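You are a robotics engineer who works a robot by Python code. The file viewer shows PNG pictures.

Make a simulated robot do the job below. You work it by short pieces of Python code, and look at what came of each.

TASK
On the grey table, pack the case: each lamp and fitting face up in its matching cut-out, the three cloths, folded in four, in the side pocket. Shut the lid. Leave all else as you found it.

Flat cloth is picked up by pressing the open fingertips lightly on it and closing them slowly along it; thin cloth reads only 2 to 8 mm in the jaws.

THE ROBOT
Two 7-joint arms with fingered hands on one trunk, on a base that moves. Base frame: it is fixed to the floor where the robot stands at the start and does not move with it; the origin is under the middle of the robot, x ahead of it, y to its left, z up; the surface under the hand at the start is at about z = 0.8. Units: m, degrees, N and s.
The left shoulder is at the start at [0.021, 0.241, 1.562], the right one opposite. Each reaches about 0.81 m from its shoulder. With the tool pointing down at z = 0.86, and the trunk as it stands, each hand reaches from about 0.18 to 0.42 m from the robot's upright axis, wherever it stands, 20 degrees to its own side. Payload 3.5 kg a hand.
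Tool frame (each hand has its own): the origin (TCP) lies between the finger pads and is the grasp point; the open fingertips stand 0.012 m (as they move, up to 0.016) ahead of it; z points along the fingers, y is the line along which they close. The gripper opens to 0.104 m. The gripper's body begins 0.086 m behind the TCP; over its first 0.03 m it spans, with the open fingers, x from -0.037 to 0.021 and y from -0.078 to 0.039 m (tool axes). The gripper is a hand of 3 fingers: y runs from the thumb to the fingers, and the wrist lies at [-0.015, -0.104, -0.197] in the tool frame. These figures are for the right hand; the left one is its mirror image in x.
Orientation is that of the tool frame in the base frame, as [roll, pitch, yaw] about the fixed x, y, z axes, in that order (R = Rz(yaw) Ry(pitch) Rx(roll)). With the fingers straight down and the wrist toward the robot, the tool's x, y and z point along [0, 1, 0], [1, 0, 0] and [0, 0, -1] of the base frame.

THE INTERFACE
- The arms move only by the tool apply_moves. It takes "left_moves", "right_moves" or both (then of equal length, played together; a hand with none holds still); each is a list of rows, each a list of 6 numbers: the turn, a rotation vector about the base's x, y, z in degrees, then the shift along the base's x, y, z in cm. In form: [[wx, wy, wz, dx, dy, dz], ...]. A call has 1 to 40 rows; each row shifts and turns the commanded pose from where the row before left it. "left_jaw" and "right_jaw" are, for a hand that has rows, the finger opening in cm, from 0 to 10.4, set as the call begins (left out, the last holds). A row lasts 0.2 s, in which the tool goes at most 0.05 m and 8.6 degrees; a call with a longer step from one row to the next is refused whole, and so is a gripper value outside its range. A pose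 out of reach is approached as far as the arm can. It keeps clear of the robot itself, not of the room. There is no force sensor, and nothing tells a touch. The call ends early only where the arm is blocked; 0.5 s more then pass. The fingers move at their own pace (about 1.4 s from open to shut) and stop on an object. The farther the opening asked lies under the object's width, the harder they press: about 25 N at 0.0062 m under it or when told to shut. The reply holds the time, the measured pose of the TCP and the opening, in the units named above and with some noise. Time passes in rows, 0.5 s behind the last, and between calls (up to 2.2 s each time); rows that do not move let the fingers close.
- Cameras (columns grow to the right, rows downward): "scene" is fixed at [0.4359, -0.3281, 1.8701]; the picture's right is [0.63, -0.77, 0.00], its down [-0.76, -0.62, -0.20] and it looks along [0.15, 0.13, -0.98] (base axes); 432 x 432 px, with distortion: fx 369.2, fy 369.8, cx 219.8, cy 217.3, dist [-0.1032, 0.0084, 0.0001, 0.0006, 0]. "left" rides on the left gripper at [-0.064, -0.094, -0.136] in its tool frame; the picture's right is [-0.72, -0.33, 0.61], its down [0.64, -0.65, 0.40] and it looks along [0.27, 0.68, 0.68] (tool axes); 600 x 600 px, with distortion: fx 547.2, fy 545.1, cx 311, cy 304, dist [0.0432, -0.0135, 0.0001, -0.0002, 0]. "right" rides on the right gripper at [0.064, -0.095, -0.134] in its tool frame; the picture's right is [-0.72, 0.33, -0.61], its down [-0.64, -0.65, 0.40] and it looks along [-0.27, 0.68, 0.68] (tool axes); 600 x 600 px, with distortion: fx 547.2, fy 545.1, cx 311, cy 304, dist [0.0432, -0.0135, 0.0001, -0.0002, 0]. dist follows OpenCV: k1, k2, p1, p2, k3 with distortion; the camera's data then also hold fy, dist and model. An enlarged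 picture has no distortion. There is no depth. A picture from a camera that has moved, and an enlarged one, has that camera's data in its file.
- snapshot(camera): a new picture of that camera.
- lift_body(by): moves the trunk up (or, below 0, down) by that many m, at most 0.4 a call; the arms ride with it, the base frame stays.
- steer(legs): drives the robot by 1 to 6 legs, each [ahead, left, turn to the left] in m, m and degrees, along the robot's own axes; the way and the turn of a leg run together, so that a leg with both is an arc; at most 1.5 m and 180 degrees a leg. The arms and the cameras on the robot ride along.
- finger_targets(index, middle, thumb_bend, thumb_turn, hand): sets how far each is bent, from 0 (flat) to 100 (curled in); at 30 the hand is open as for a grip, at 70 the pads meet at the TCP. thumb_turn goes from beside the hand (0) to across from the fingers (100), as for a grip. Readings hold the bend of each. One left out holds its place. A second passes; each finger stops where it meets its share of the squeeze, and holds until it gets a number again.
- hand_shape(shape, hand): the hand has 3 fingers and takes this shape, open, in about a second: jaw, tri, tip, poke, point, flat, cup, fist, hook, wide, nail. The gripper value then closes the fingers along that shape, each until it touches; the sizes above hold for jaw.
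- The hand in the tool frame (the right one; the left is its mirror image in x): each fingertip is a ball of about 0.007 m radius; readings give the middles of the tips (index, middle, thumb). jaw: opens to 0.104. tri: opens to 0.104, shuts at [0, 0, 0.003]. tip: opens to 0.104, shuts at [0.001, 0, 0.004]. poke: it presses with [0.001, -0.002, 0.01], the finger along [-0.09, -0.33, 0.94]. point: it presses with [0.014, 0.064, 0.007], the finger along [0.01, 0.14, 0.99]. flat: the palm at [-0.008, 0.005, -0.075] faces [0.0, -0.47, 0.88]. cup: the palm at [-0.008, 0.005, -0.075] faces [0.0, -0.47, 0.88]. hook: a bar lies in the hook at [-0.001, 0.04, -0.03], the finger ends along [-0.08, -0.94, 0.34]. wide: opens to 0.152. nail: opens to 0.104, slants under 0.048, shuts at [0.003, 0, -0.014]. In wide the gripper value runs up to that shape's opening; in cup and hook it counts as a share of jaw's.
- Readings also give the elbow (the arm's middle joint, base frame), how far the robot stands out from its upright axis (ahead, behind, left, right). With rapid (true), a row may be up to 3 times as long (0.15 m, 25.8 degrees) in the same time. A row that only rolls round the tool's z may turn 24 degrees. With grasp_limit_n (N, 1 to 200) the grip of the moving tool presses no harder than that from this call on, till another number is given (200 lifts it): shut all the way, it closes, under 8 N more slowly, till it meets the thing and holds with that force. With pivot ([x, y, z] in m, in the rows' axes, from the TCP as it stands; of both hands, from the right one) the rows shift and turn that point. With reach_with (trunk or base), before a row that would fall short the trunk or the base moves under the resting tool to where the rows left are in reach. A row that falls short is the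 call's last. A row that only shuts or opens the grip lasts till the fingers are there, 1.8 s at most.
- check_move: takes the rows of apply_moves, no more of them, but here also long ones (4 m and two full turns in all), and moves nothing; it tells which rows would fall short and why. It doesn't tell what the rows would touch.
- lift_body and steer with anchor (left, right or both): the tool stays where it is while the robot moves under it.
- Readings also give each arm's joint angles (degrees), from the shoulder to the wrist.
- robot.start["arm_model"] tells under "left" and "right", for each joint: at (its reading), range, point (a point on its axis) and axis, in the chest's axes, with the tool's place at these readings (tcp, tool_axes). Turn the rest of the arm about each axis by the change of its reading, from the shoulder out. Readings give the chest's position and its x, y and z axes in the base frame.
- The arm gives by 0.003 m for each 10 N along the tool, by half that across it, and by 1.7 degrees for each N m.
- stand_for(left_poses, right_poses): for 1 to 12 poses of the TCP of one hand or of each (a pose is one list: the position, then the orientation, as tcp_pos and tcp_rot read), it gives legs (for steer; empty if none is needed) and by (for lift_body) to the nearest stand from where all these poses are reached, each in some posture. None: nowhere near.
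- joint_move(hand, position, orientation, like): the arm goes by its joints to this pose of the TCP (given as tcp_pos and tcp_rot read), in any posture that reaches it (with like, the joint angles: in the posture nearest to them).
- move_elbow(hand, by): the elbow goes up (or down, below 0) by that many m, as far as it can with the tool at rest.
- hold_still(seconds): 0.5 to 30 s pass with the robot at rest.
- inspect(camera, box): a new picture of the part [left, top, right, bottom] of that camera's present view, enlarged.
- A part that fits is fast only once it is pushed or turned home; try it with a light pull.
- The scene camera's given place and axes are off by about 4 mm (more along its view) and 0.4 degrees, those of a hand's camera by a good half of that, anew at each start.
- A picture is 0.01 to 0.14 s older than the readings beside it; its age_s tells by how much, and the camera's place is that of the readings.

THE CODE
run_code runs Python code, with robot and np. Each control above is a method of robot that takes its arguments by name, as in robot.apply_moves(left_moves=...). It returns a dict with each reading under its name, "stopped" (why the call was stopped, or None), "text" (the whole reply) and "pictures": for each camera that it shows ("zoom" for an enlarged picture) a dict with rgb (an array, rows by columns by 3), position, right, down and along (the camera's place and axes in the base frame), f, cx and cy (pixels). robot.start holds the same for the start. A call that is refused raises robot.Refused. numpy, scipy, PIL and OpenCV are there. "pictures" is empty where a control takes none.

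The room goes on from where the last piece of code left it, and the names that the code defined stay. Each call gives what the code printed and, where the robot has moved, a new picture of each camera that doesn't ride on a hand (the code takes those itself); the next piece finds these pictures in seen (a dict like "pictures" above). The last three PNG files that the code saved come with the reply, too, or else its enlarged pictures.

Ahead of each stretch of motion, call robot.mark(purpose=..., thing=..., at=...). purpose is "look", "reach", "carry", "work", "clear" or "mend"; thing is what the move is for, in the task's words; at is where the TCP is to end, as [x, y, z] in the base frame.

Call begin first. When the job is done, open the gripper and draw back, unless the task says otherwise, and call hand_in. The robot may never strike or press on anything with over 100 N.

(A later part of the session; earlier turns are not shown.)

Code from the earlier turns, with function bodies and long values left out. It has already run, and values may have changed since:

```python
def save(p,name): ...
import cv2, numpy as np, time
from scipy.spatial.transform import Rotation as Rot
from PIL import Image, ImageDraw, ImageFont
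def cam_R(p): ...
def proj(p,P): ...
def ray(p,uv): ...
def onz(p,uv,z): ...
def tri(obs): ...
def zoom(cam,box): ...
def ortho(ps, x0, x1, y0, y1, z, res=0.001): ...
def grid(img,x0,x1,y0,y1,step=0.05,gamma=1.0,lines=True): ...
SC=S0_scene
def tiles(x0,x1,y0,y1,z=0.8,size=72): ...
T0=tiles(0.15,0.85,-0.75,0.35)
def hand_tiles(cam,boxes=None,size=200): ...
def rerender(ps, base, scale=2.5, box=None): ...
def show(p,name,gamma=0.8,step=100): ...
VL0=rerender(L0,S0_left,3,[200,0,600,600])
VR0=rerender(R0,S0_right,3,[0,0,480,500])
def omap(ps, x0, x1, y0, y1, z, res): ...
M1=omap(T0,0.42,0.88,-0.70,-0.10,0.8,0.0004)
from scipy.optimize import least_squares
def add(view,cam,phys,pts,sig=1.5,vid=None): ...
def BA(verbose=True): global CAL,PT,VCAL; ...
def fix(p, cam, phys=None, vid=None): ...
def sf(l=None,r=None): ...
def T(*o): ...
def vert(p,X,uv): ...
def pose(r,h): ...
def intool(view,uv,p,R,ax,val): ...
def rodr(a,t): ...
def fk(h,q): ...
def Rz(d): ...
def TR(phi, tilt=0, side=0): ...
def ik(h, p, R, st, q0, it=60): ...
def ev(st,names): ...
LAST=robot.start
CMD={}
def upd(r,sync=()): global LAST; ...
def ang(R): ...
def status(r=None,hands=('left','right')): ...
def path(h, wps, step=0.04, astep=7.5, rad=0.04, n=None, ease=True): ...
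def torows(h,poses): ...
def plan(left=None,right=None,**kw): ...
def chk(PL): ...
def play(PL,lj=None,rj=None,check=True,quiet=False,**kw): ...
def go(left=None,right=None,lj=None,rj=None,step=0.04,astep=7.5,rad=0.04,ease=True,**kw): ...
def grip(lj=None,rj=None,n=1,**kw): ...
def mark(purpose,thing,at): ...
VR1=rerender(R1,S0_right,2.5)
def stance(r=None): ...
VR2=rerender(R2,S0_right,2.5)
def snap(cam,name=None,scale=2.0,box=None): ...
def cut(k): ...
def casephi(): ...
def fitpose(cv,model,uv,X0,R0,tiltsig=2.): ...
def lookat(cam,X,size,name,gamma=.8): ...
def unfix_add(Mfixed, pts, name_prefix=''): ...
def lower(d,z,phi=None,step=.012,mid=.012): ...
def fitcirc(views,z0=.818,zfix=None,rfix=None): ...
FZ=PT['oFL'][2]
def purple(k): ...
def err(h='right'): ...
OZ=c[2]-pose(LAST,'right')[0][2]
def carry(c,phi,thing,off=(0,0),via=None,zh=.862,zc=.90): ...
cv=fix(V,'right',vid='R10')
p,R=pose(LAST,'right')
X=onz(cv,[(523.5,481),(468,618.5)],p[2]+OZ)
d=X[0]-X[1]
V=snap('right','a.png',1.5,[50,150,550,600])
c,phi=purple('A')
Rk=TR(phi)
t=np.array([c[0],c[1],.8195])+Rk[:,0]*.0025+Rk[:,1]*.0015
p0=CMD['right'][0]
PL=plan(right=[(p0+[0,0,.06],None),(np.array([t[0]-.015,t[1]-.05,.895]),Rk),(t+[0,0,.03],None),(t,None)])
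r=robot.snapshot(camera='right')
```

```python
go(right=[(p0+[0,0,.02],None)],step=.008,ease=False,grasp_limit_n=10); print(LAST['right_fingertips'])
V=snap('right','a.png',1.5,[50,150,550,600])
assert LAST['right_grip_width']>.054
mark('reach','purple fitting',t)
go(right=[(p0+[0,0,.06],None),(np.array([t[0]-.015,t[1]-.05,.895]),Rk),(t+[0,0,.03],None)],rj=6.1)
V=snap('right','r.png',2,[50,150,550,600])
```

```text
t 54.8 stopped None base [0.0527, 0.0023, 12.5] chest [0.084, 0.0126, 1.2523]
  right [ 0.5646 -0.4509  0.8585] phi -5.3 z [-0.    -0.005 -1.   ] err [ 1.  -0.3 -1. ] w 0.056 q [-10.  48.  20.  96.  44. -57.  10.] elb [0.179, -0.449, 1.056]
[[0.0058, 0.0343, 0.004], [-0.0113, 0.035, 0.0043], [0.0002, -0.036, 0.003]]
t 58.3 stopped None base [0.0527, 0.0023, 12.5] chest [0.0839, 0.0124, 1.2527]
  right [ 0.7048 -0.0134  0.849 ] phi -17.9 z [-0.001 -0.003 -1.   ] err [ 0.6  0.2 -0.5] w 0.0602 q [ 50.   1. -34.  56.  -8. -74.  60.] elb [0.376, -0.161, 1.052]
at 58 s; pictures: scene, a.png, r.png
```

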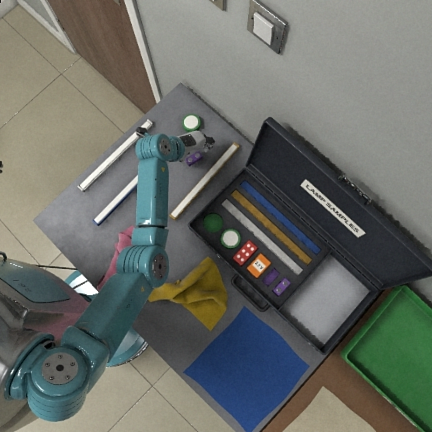

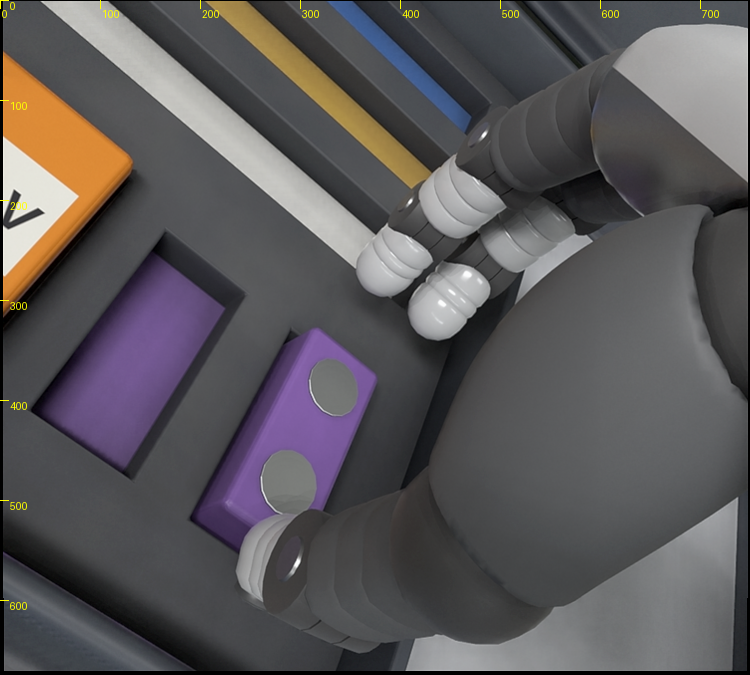

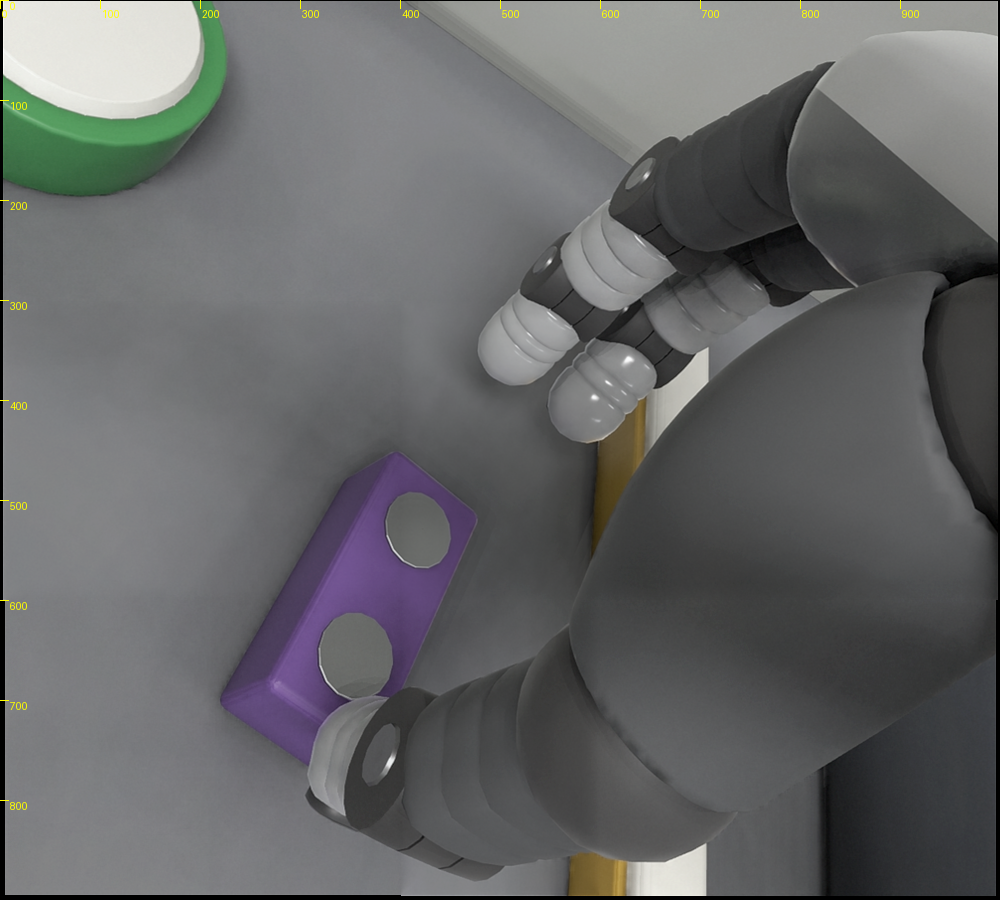

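```python
cv=fix(V,'right'); X=onz(cv,[(418.5,530),(356,655)],PT['A1'][2]); print(X,PT['A1'],PT['A2'])
c=X.mean(0); d=X[0]-X[1]; phi=np.degrees(np.arctan2(d[1],d[0])); Rk=TR(phi); print(phi)
t=np.array([c[0],c[1],.8195])+Rk[:,0]*.0025+Rk[:,1]*.0015-err()*.8
go(right=[(t+[0,0,.015],Rk),(t,None)],step=.015)
OZ=c[2]-pose(LAST,'right')[0][2]
grip(rj=0,grasp_limit_n=8); print(LAST['right_fingertips'])
assert .04<LAST['right_grip_width']<.05
V=carry(cut('p1'),casephi(),'purple fitting',(-.0025,-.002))
```

```text
[[ 0.7143 -0.0193  0.8215]
 [ 0.6898 -0.0112  0.8215]] [ 0.7144 -0.0195  0.8215] [ 0.6897 -0.0115  0.8214]
-18.20156739270629
t 59.6 stopped None base [0.0527, 0.0023, 12.5] chest [0.0839, 0.0125, 1.2527]
  right [ 0.7046 -0.014   0.8184] phi -18.4 z [-0.001 -0.003 -1.   ] err [ 0.8 -0.5 -1.1] w 0.0602 q [ 50.   0. -34.  49.  -9. -69.  62.] elb [0.374, -0.154, 1.052]
t 60.7 stopped None base [0.0527, 0.0023, 12.5] chest [0.0839, 0.0125, 1.2527]
  right [ 0.7046 -0.014   0.8185] phi -18.4 z [-0.001 -0.003 -1.   ] err [ 0.8 -0.5 -1. ] w 0.0458 q [ 50.   0. -34.  49.  -9. -69.  62.] elb [0.373, -0.154, 1.052]
[[0.0067, 0.0293, 0.0043], [-0.0108, 0.0299, 0.0042], [-0.0011, -0.0311, 0.0022]]
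t 64.3 stopped None base [0.0527, 0.0023, 12.5] chest [0.0838, 0.0125, 1.253]
  right [ 0.5676 -0.4126  0.8603] phi -4.9 z [ 0.002 -0.    -1.   ] err [ 0.6 -0.6 -1.7] w 0.0448 q [-12.  56.  10. 101.  41. -53.  26.] elb [0.188, -0.469, 1.085]
[[0.0067, 0.0293, 0.0043], [-0.0101, 0.03, 0.0035], [-0.0011, -0.0311, 0.0022]]
at 64 s; pictures: scene, r.png
```

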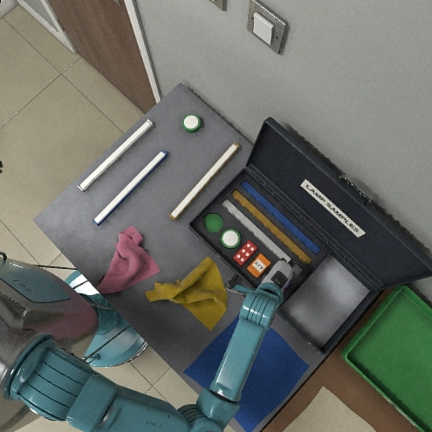

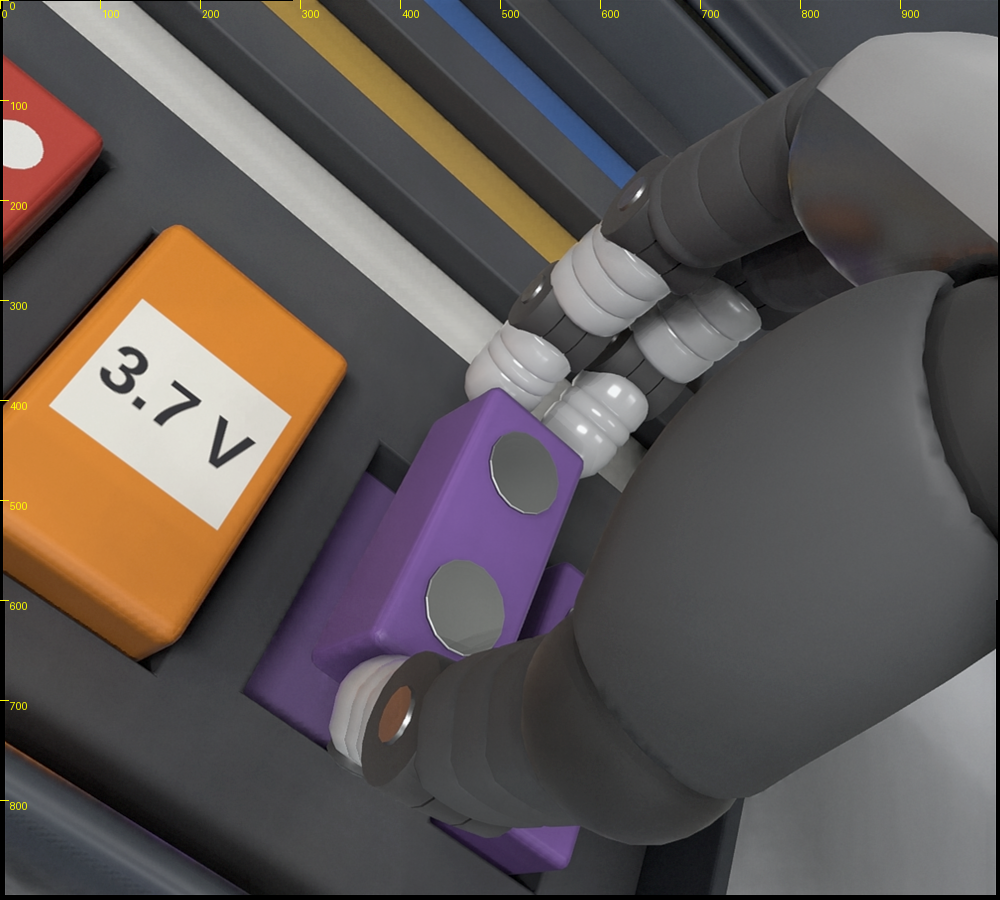

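```python
cv=fix(V,'right'); p,R=pose(LAST,'right')
X=onz(cv,[(525.5,472),(466,607)],p[2]+OZ); d=X[0]-X[1]; a=np.degrees(np.arctan2(d[1],d[0]))
C=onz(cv,[(379,440),(240,692)],PT['p1FL'][2]); sh=(C-[PT['p1FL'],PT['p1NL']]).mean(0)
dd=cut('p1')+sh-X.mean(0); print(X.mean(0),a,sh,dd)
assert np.abs(dd[:2]).max()<.004
t=lower(dd[:2],0.8415,phi=casephi()-a)
mark('clear','purple fitting',t+[0,0,.05])
grip(rj=5.8,n=2,grasp_limit_n=12)
V=snap('right','a.png',1.5,[50,150,550,600])
p0=CMD['right'][0]
for phi in (10,25,35):
    PL=plan(right=[(p0+[0,0,.06],None),([.70,-.03,.89],TR(phi)),([.787,.066,.85],None),([.787,.066,.82],None)]); print(phi,chk(PL).split('\n')[0])
sf(r=[[.787,.066,.82,180,0,115]])
```

```text
[ 0.5664 -0.4146  0.8634] -5.450637732380297 [-0.0004  0.0006 -0.    ] [-0.0011  0.0004 -0.0358]
t 65.7 stopped None base [0.0527, 0.0023, 12.5] chest [0.0838, 0.0124, 1.253]
  right [ 0.5669 -0.4122  0.8406] phi -4.1 z [-0.  0. -1.] err [ 1.  -0.6 -0.9] w 0.0445 q [-10.  54.   8.  98.  40. -50.  24.] elb [0.188, -0.464, 1.077]
moved [ -0.7   0.4 -19.7]
t 67.1 stopped None base [0.0527, 0.0023, 12.5] chest [0.0838, 0.0125, 1.253]
  right [ 0.5669 -0.4121  0.8409] phi -4.0 z [-0.  0. -1.] err [ 1.  -0.5 -0.6] w 0.0573 q [-10.  54.   8.  98.  40. -50.  24.] elb [0.188, -0.464, 1.078]
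10 right hand would fall short: row 15, 16, 17 (row 15: the arm is stretched; short by 0.02 m and 0.0 degrees; the last pose is in reach with the trunk moved by -0.2 m; with reach_with the robot looks for a place from which the rows are in reach)
25 right hand would fall short: row 15, 16, 17 (row 15: the arm is stretched; short by 0.021 m and 0.0 degrees; the last pose is in reach with the trunk moved by -0.2 m; with reach_with the robot looks for a place from which the rows are in reach)
35 right hand would fall short: row 15, 16, 17 (row 15: the arm is stretched; short by 0.027 m and 0.0 degrees; the last pose is in reach with the trunk moved by -0.2 m; with reach_with the robot looks for a place from which the rows are in reach)
legs: [[0.0, 0.0, 30.0]]
by: -0.1
at 67 s; pictures: scene, a.png
```

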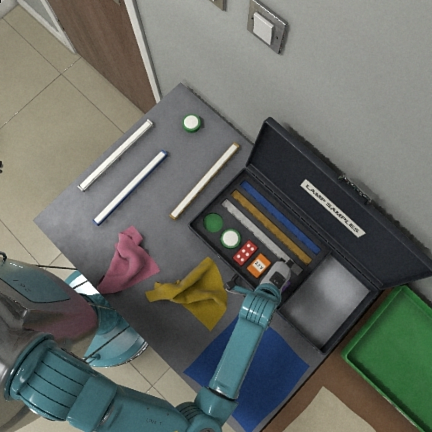

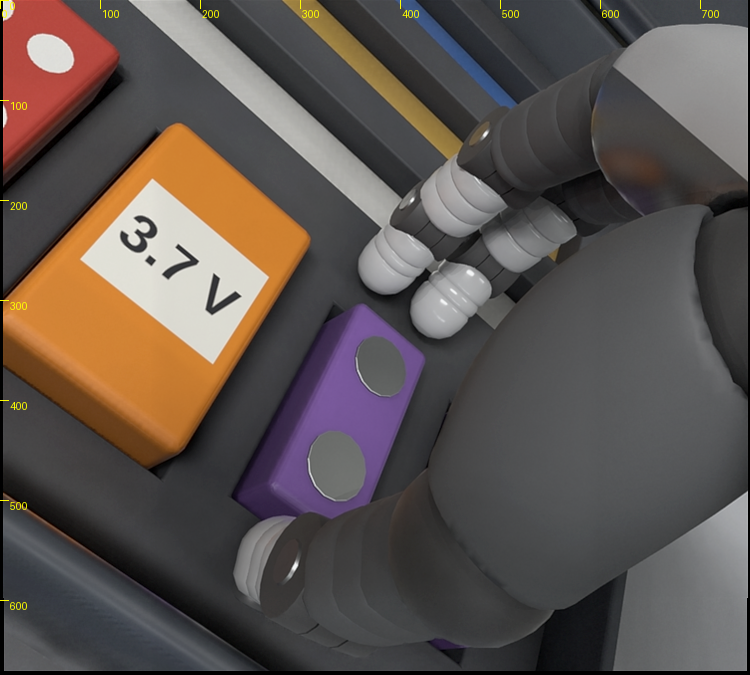

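```python
cT0=[fix(z,'scene') for z in T0]
Mh=omap(cT0,0.27,0.37,-0.075,0.015,1.11,0.0001); show(Mh,'a.png',0.6)
cL=fix(VL0,'left',vid='L0')
im=Image.fromarray(VL0['rgb'][650:1050,0:400]).resize((800,800),Image.BICUBIC); im.save('l.png')
cM1=fix(M1,'scene',SC); cR=fix(VR0,'right',vid='R0'); cR1=fix(VR1,'right',vid='R1'); cR2=fix(VR2,'right',vid='R2')
print('foam far edge',onz(cM1,[(300,315),(950,365)],FZ),PT['bFL'],PT['bFR'])
print('rim far-left', T((cM1,(131,279)),(cL,(565,245)),(cR,(268,18))))
print(onz(cR1,[(351,410),(810,1020)],FZ))
```

```text
foam far edge [[ 0.7553 -0.224   0.8274]
 [ 0.735  -0.479   0.8274]] [ 0.7454 -0.1793  0.8276] [ 0.7208 -0.4808  0.8276]
rim far-left (array([ 0.7626, -0.1623,  0.8516]), array([1. , 0.6, 1.5]))
[[ 0.76   -0.1645  0.8274]
 [ 0.7345 -0.4941  0.8274]]
at 67 s; pictures: a.png, l.png
```

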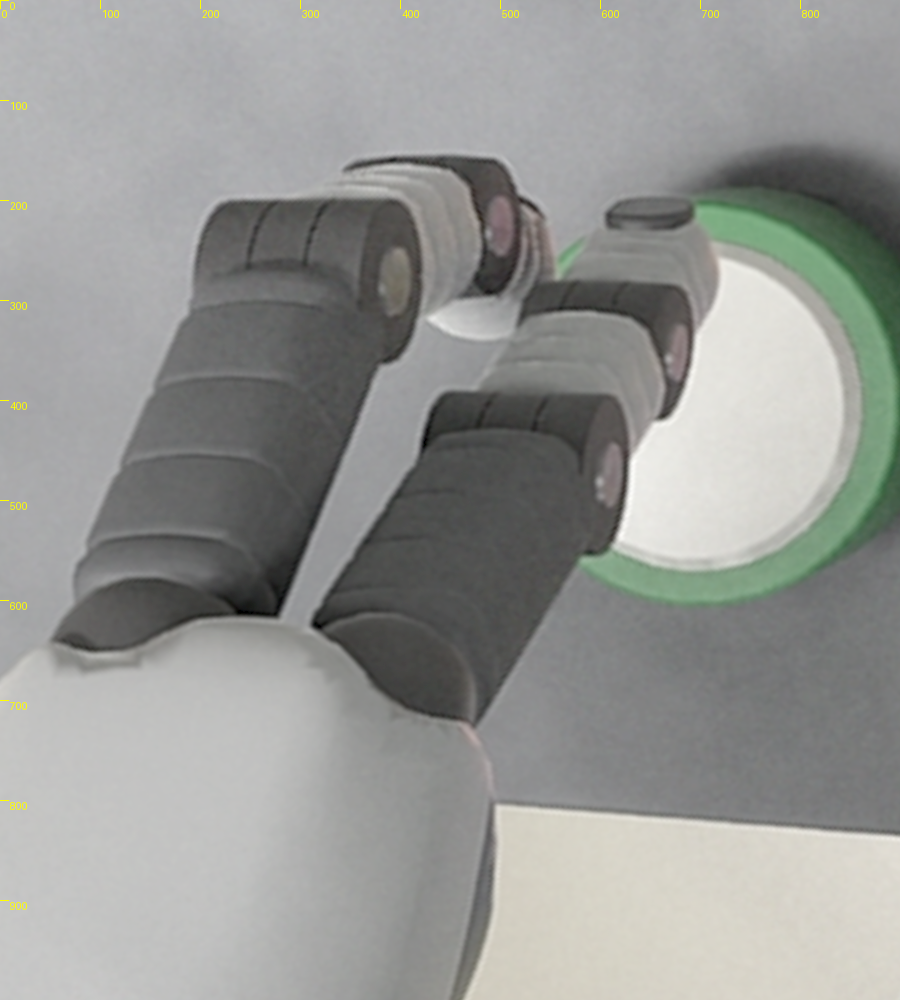

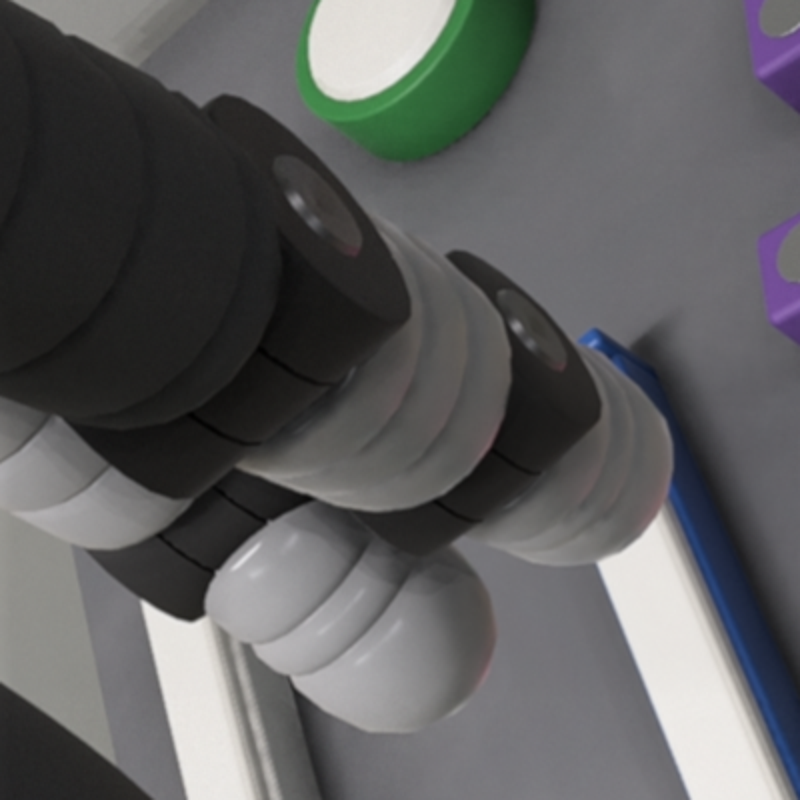

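```python
p,R=pose(robot.start,'left')
for a,b in [((608,475),(159,752.5)),((677,352),(266,815))]:
    X,e=T((Mh,a),(cL,b)); print('index',R.T@(X-p),e)
for uv in [(395,280),(500,224)]:
    for x in (0.002,0.004): print('middle',intool(Mh,uv,p,R,0,x))
print('nail',intool(Mh,(650,212),p,R,0,-.0064))
# right index pins at several openings (camera frame is fixed to the tool)
cv=fix(V,'right'); p,R=V['pose']
def pin(uv2,x):   # uv in the 2x view [50,150,...]
    q=dict(cv); q.update(f=547.2*2,cx=(311-50)*2,cy=(304-150)*2); return intool(q,uv2,p,R,0,x)
def c3(u,v): return ((u/3+150-50)*2,(v/3+250-150)*2)
def c25(u,v,l=0,t=0): return ((u/2.5+l-50)*2,(v/2.5+t-150)*2)
for w,pip,dip in [(104,c25(928,595),c25(838,654)),(72,(649,166),(558,246)),(54,(634,185),(537,277)),(44,c25(912,613),c25(789,737)),(29,c25(773,274,50,150),c25(648,406,50,150))]:
    print(w,pin(pip,.0155),pin(dip,.0145))
```

```text
index [-0.0163  0.0442 -0.036 ] [0.6 0.6]
index [-0.0143  0.053  -0.012 ] [0.6 0.6]
middle [ 0.002   0.0638 -0.0405]
middle [ 0.004   0.0632 -0.0355]
middle [ 0.002   0.0662 -0.014 ]
middle [ 0.004   0.0656 -0.0088]
nail [-0.0064  0.0653  0.0042]
104 [ 0.0155  0.0462 -0.0358] [ 0.0145  0.0507 -0.0151]
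72 [ 0.0155  0.0483 -0.0366] [ 0.0145  0.0446 -0.0146]
54 [ 0.0155  0.045  -0.0343] [ 0.0145  0.0379 -0.0123]
44 [ 0.0155  0.0441 -0.0337] [ 0.0145  0.0345 -0.0125]
29 [ 0.0155  0.0361 -0.0342] [ 0.0145  0.0247 -0.0142]
at 67 s; pictures: none, as the robot has not moved
```

```python
for w,uv in [(68,(636,296)),(48,(615,333)),(44,c25(888,797)),(30,c3(594,258))]:
    print(w,[pin(uv,x) for x in (-.0015,-.003)])
cT0=[fix(z,'scene') for z in T0]
M2c=omap(cT0,0.34,0.84,-0.14,0.22,0.8205,0.00035); show(M2c,'a.png')
```

```text
68 [array([-0.0015,  0.0456, -0.0174]), array([-0.003 ,  0.0488, -0.0147])]
48 [array([-0.0015,  0.0373, -0.0153]), array([-0.003 ,  0.0403, -0.0125])]
44 [array([-0.0015,  0.0367, -0.0144]), array([-0.003 ,  0.0397, -0.0116])]
30 [array([-0.0015,  0.0284, -0.0142]), array([-0.003 ,  0.0312, -0.0114])]
at 67 s; pictures: a.png
```

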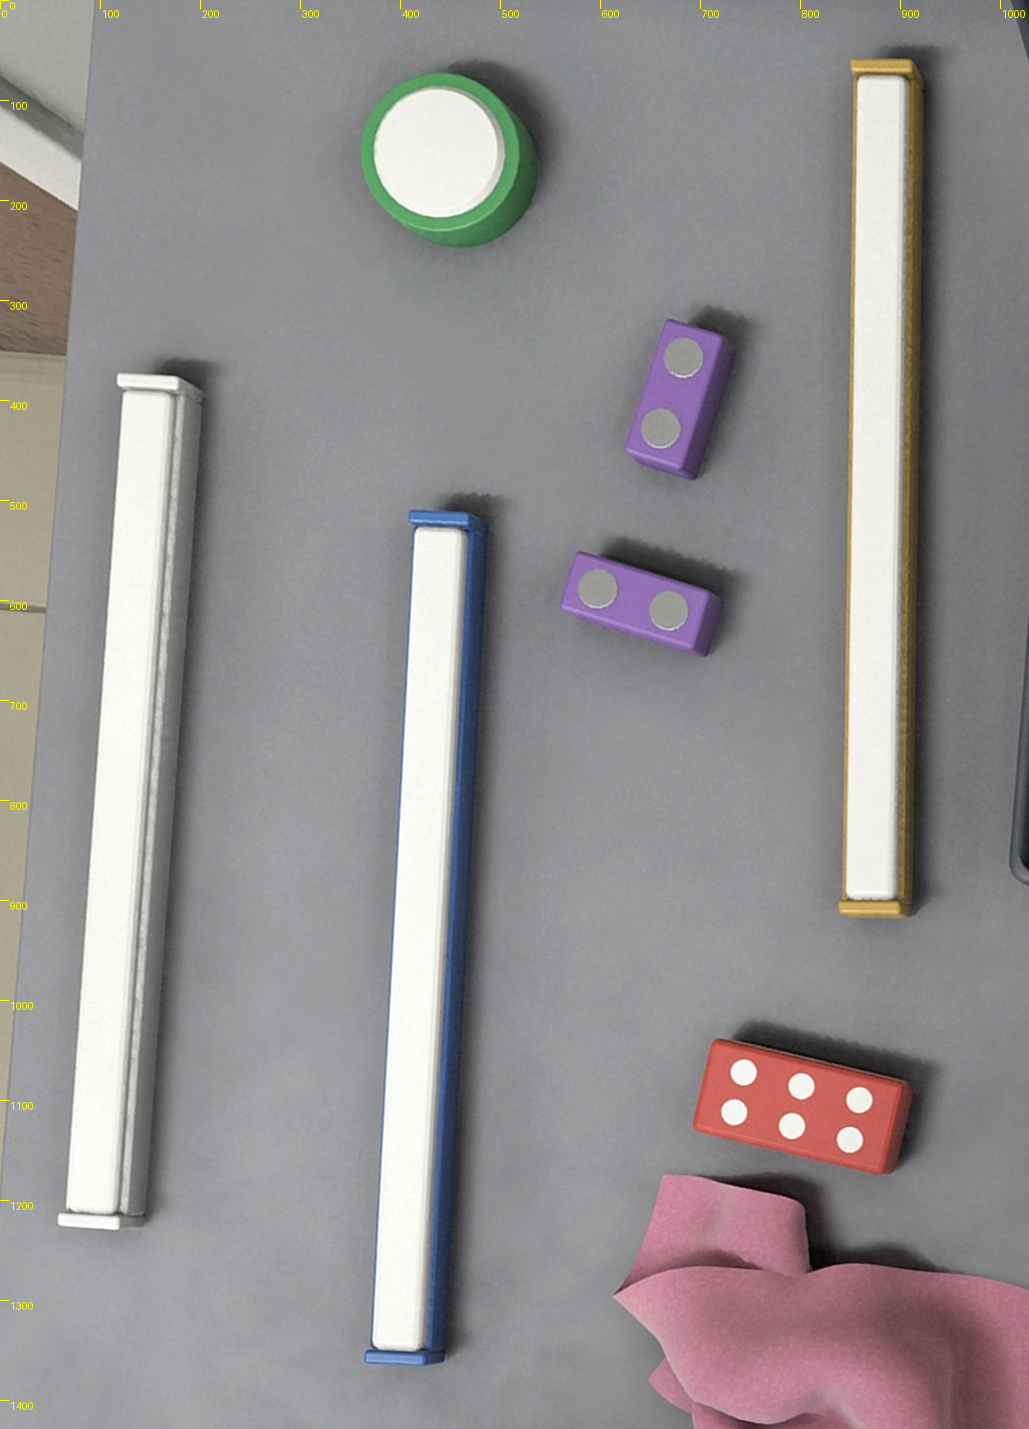

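```python
TUBE={}
for k,(a,b) in dict(b=((439.5,517),(395,1357)),w=((148.5,381),(89,1220)),g=((881.5,66),(870,907))).items():
    E=onz(M2c,[a,b],0.8215); d=E[0]-E[1]; TUBE[k]=(E.mean(0),np.degrees(np.arctan2(d[1],d[0])),np.linalg.norm(d)); print(k,TUBE[k])
c,a,_=TUBE['b']; Rk=TR(a+90,12); Rf=TR(a+90)
t=np.array([c[0],c[1],.8195])+Rf[:,0]*.001+Rf[:,1]*.001
mark('reach','blue tube lamp',t)
p0=CMD['right'][0]
go(right=[(p0+[0,0,.025],None)],step=.025,ease=False,quiet=True)
go(right=[(p0+[0,0.01,.06],None),(np.array([t[0],t[1]-.03,.89]),Rk),(t+[0,0,.03],None)],rj=3.3)
V=snap('right','r.png',2,[0,0,600,600])
```

```text
b (array([0.5118, 0.0734, 0.8215]), np.float64(-3.032477389835289), np.float64(0.29413304915167504))
w (array([0.5595, 0.1778, 0.8215]), np.float64(-4.0564969080949), np.float64(0.2941083146395018))
g (array([ 0.6693, -0.0869,  0.8215]), np.float64(-0.7834249715438198), np.float64(0.2940983371046419))
t 71.7 stopped None base [0.0527, 0.0023, 12.5] chest [0.0838, 0.0124, 1.253]
  right [0.5107 0.0744 0.8494] phi 86.8 z [ 0.008  0.209 -0.978] err [-0.2 -0.1 -0.1] w 0.0349 q [ 36.  23. -45.  88.  68. -57. -43.] elb [0.334, -0.28, 1.015]
at 72 s; pictures: scene, r.png
```

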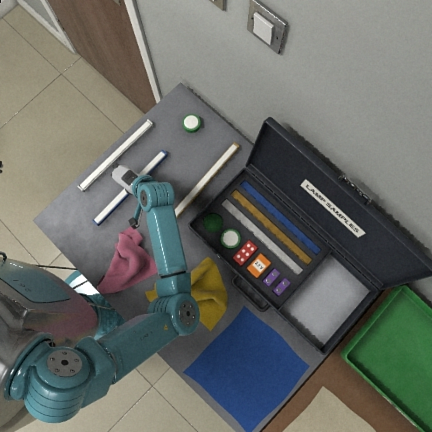

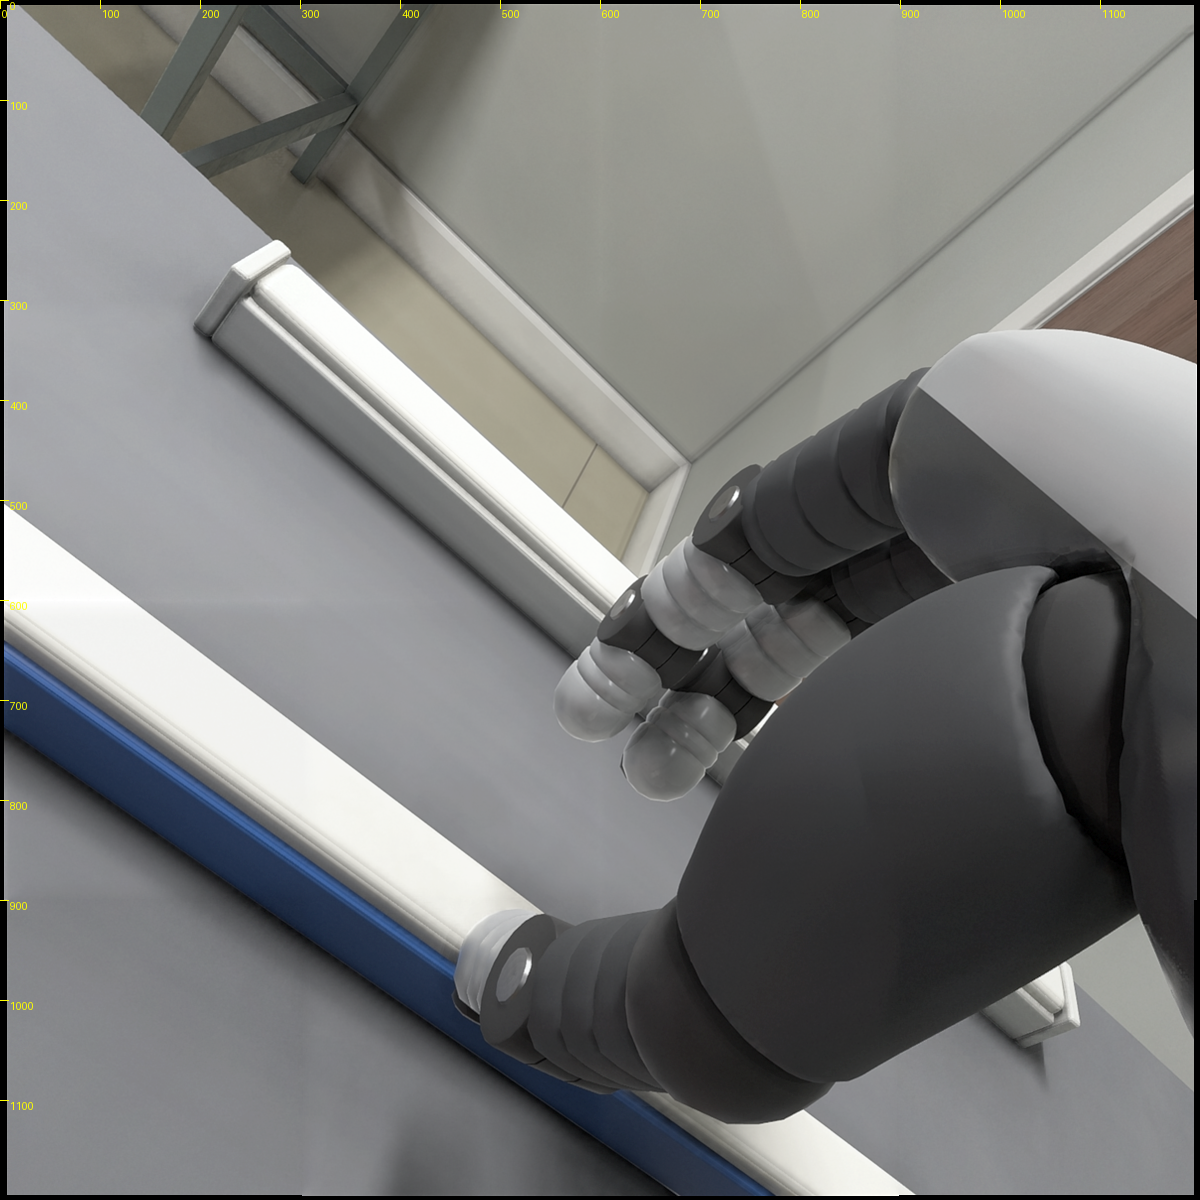

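```python
def draw(v,lines,name,gamma=.8):
    img=(255*(v['rgb']/255.)**gamma).astype(np.uint8).copy()
    for L,col in lines:
        uv=proj(v,np.array(L,float)); uv=uv[uv[:,0]>-9e4]
        cv2.polylines(img,[(uv*16).round().astype(np.int32)],False,col,1,cv2.LINE_AA,4)
    q=dict(v); q['rgb']=img; show(q,name,1.0)
def tubeline(c,a,lat,z,L=.149): 
    u=np.array([np.cos(np.radians(a)),np.sin(np.radians(a)),0]); n=np.array([-u[1],u[0],0])
    return [np.array([c[0],c[1],z])+u*s+n*lat for s in np.linspace(-L,L,12)]
cv=fix(V,'right'); n=np.array([-np.sin(np.radians(a)),np.cos(np.radians(a)),0])
print('bottom edge',(onz(cv,[(5,727),(675,1193)],.8015)-c)@n,'top far edge',(onz(cv,[(5,505),(540,910)],.8205)-c)@n,'base top',(onz(cv,[(5,645),(450,958)],.8155)-c)@n)
t=np.array([c[0],c[1],.8184])+Rf[:,0]*.001+Rf[:,1]*.001
go(right=[(t+[0,0,.015],None),(t,None)],step=.015)
grip(rj=0,grasp_limit_n=12); print(LAST['right_fingertips'])
V=snap('right','r.png',2,[0,100,600,600])
```

```text
bottom edge [-0.0098 -0.0098] top far edge [0.0079 0.008 ] base top [-0.0084 -0.0073]
t 72.9 stopped None base [0.0527, 0.0023, 12.5] chest [0.0838, 0.0125, 1.253]
  right [0.5117 0.0739 0.818 ] phi 86.8 z [ 0.008  0.209 -0.978] err [ 0.8 -0.6 -0.4] w 0.0349 q [ 34.  21. -45.  83.  69. -54. -48.] elb [0.328, -0.273, 1.009]
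t 74.3 stopped None base [0.0527, 0.0023, 12.5] chest [0.0838, 0.0124, 1.253]
  right [0.5117 0.0737 0.8182] phi 86.8 z [ 0.008  0.209 -0.978] err [ 0.8 -0.8 -0.2] w 0.0198 q [ 34.  21. -45.  83.  69. -54. -48.] elb [0.328, -0.273, 1.009]
[[0.0058, 0.0139, 0.0028], [-0.0107, 0.0153, 0.0044], [-0.0003, -0.0189, 0.0028]]
at 74 s; pictures: scene, r.png
```

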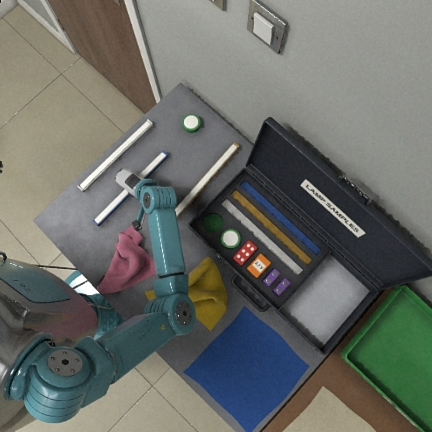

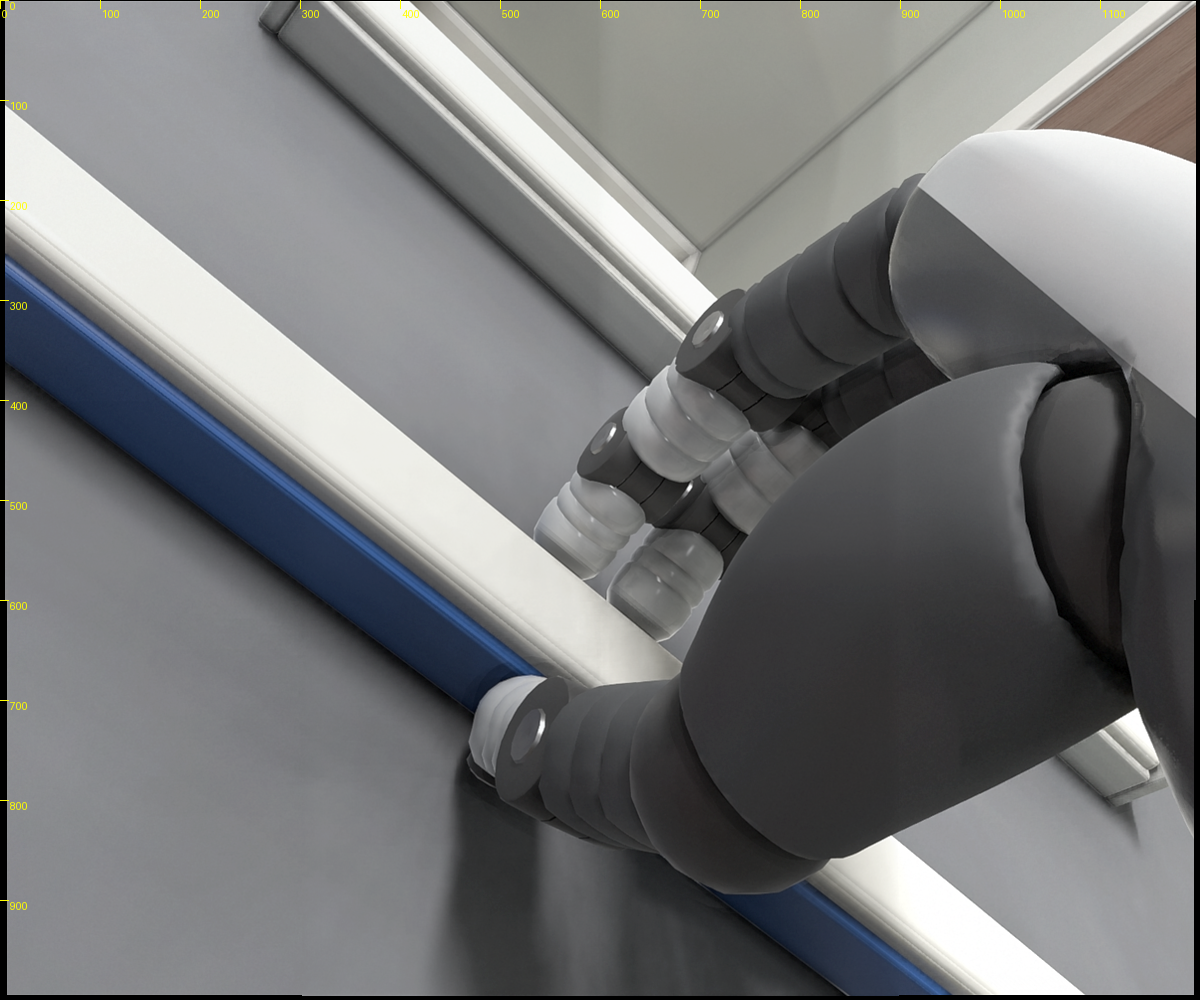

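```python
CP=casephi(); c=cut('b'); print(c,CP); p0=CMD['right'][0]; Rk=TR(CP,12); Rf=TR(CP)
tgt=np.array([c[0],c[1],.872])+Rf[:,0]*.001-Rf[:,1]*.000
mark('carry','blue tube lamp',[tgt[0],tgt[1],.843])
PL=plan(right=[(p0+[0,0,.075],None),([.62,-.25,.90],Rk),(np.array([tgt[0],tgt[1],.892]),None),(tgt,None)],step=.035,astep=6.5)
play(PL); print(LAST['right_fingertips'])
V=snap('right','r.png',2,[0,100,600,600])
Zt=tiles(0.70,0.77,-0.50,-0.16,.85)
Mt=omap([fix(z,'scene') for z in Zt],0.66,0.80,-0.52,-0.14,0.875,0.00025); show(Mt,'a.png',.7)
```

```text
[ 0.7209 -0.329   0.8276] -4.588219509485683
t 79.2 stopped None base [0.0527, 0.0023, 12.5] chest [0.084, 0.0125, 1.2522]
  right [ 0.7218 -0.3287  0.8721] phi -5.1 z [ 0.214 -0.017 -0.977] err [ 0.8 -0.7  0.1] w 0.0173 q [ 25.  36.  -6.  79.  21. -50.  20.] elb [0.299, -0.366, 1.029]
[[0.0048, 0.0144, 0.0043], [-0.0116, 0.014, 0.0033], [-0.0003, -0.0189, 0.0028]]
at 79 s; pictures: scene, r.png, a.png
```

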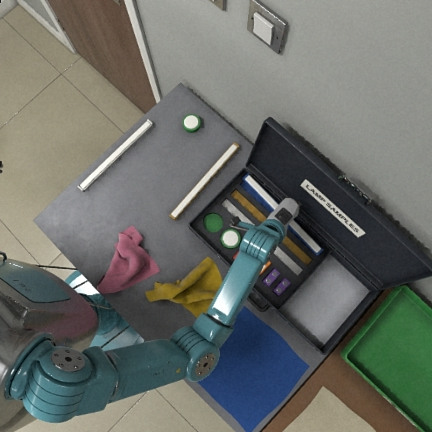

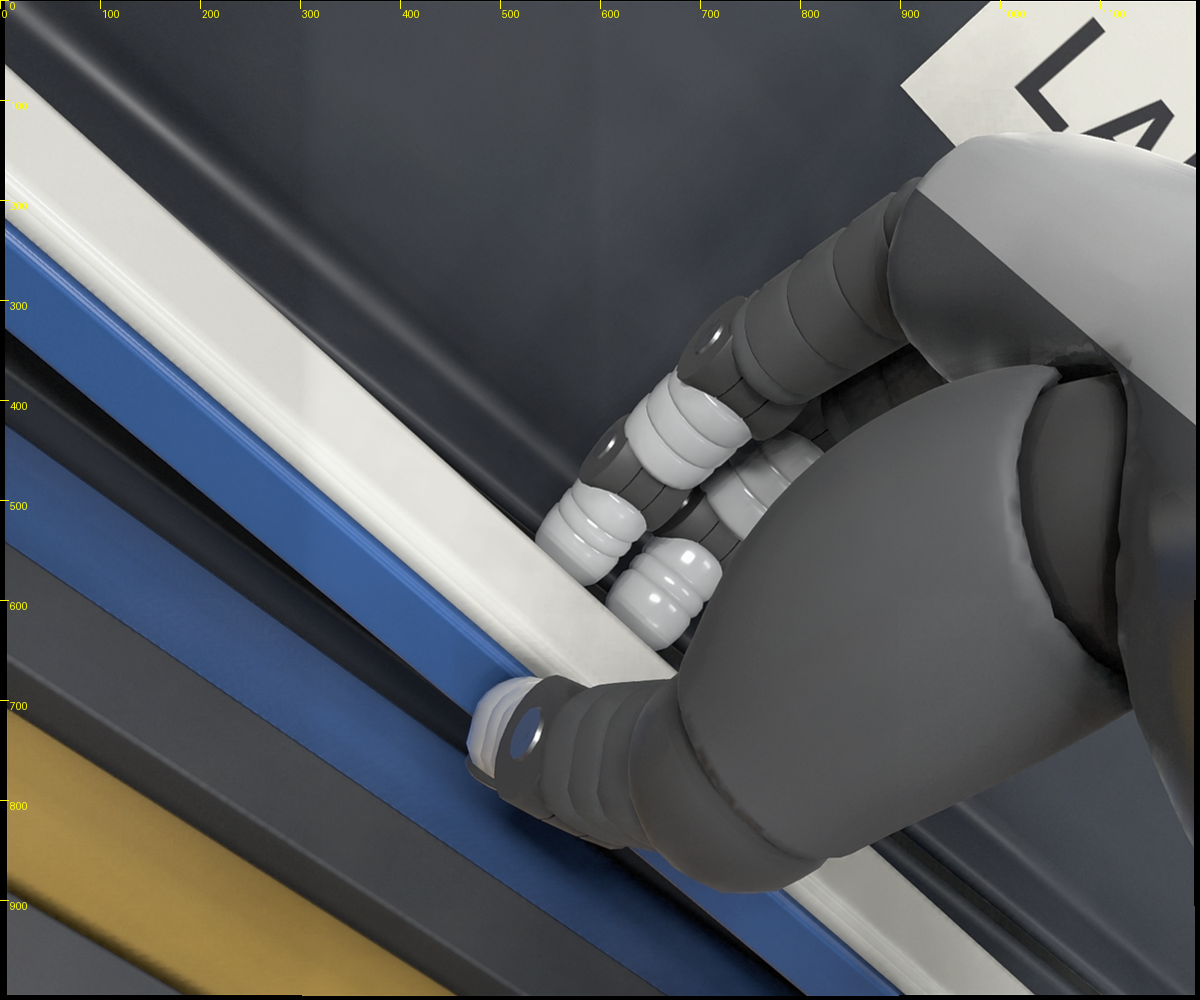

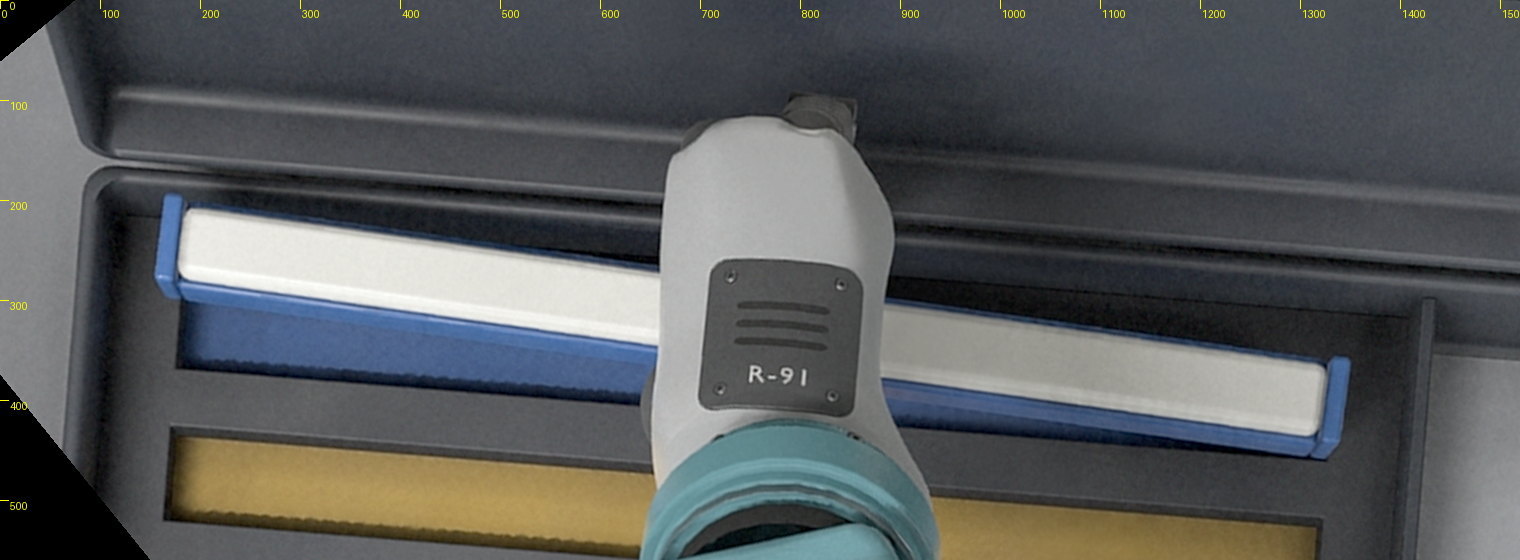

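```python
def tubefit(Ms,caps,cv,lines,x0):
    # tube frame: a = along (to the left), b = far side, z up; origin at bottom middle
    def frame(x): return Rz(x[3])@Rot.from_euler('x',x[4],degrees=True).as_matrix()@Rot.from_euler('y',x[5],degrees=True).as_matrix()  # cols: far, left, up
    def res(x):
        F=frame(x); e=[]
        for m,uv in caps:
            X=x[:3]+F@np.array(m); d=ray(Ms,uv)[0]; v=X-Ms['position']; e+=list((v-d*(v@d))*1000)
        for (b,z),uvs in lines:
            X=x[:3]+F@np.array([b,0,z])
            for uv in uvs:
                n=np.cross(ray(cv,uv)[0],F[:,1]); n/=np.linalg.norm(n); e.append((X-cv['position'])@n*1000)
        e.append(x[5]/8)
        return np.array(e)
    r=least_squares(res,x0,x_scale=[.001]*3+[1]*3); F=frame(r.x)
    print('bottom centre',r.x[:3],'yaw %.2f pitch(left up) %.2f roll %.2f'%tuple(r.x[3:]),'res',np.abs(r.fun).max().round(2))
    return r.x,F
HL=.14705
cv=fix(V,'right'); p,R=pose(LAST,'right')
caps=[((0,HL,.02),(169,238)),((0,-HL,.02),(1336,400)),((-.0102,HL,.0005),(172,298)),((-.0102,-HL,.0005),(1319,459))]
lines=[((.008,.019),[(5,65),(535,537),(1035,992)]),((-.008,.014),[(5,220),(533,675),(900,992)]),((-.0098,0),[(5,328),(468,712),(805,994)])]
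x,F=tubefit(Mt,caps,cv,lines,[p[0],p[1],p[2]-.017,CP,0,0]); print(p,cut('b'))
print('slot near edge',onz(Mt,[(176,368),(660,407)],FZ),PT['bNL'],onz(cv,[(5,543),(672,994)],FZ))
for X in onz(cv,[(5,543),(672,994)],FZ): print((X-PT['bNL'])@Rf[:,1])
```

```text
bottom centre [ 0.7207 -0.3283  0.8547] yaw -7.58 pitch(left up) 1.33 roll -1.91 res 0.56
[ 0.7218 -0.3287  0.8721] [ 0.7209 -0.329   0.8276]
slot near edge [[ 0.7208 -0.1773  0.8274]
 [ 0.7106 -0.304   0.8274]] [ 0.7208 -0.1773  0.8276] [[ 0.714  -0.2563  0.8274]
 [ 0.7039 -0.3942  0.8274]]
-0.00043863613273605566
0.0005442008501648987
at 79 s; pictures: none, as the robot has not moved
```

```python
def tube_to(x,F,c,zb,first=.6,step=.01):
    pm,Rm=pose(LAST,'right'); dR=Rz(CP)@Rot.from_euler('y',x[5],degrees=True).as_matrix()@F.T
    pn=np.array([c[0],c[1],zb])+dR@(pm-x[:3]); d=pn-pm
    t=CMD['right'][0]+d; Rn=dR@CMD['right'][1]
    go(right=[(t-[0,0,d[2]*first],Rn),(t,None)],step=step,astep=2.5,rad=.004)
    print('wanted',d*1000,'got',(pose(LAST,'right')[0]-pm)*1000)
def tubeviews(k,z):
    global V,Mt,cv
    c=cut(k); V=snap('right','r.png',2,[0,100,600,600]); cv=fix(V,'right')
    Zt=tiles(c[0]-.02,c[0]+.03,-0.50,-0.16,.84)
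    Mt=omap([fix(q,'scene') for q in Zt],c[0]-.06,c[0]+.06,-0.52,-0.14,z,0.00025); show(Mt,'a.png',.7)
tube_to(x,F,cut('b')-Rf[:,1]*.0004,.8335)
print(LAST['right_fingertips'])
tubeviews('b',.8535)
```

```text
t 80.2 stopped None base [0.0527, 0.0023, 12.5] chest [0.084, 0.0125, 1.2523]
  right [ 0.7224 -0.3289  0.8521] phi -1.8 z [ 0.21  -0.032 -0.977] err [ 1.5 -0.7  1.3] w 0.0173 q [ 25.  36.  -8.  75.  23. -46.  16.] elb [0.3, -0.365, 1.029]
wanted [ -0.0786  -0.1976 -21.1789] got [  0.6  -0.2 -20. ]
[[0.0048, 0.0144, 0.0043], [-0.0112, 0.0137, 0.004], [-0.0003, -0.0189, 0.0028]]
at 80 s; pictures: scene, r.png, a.png
```

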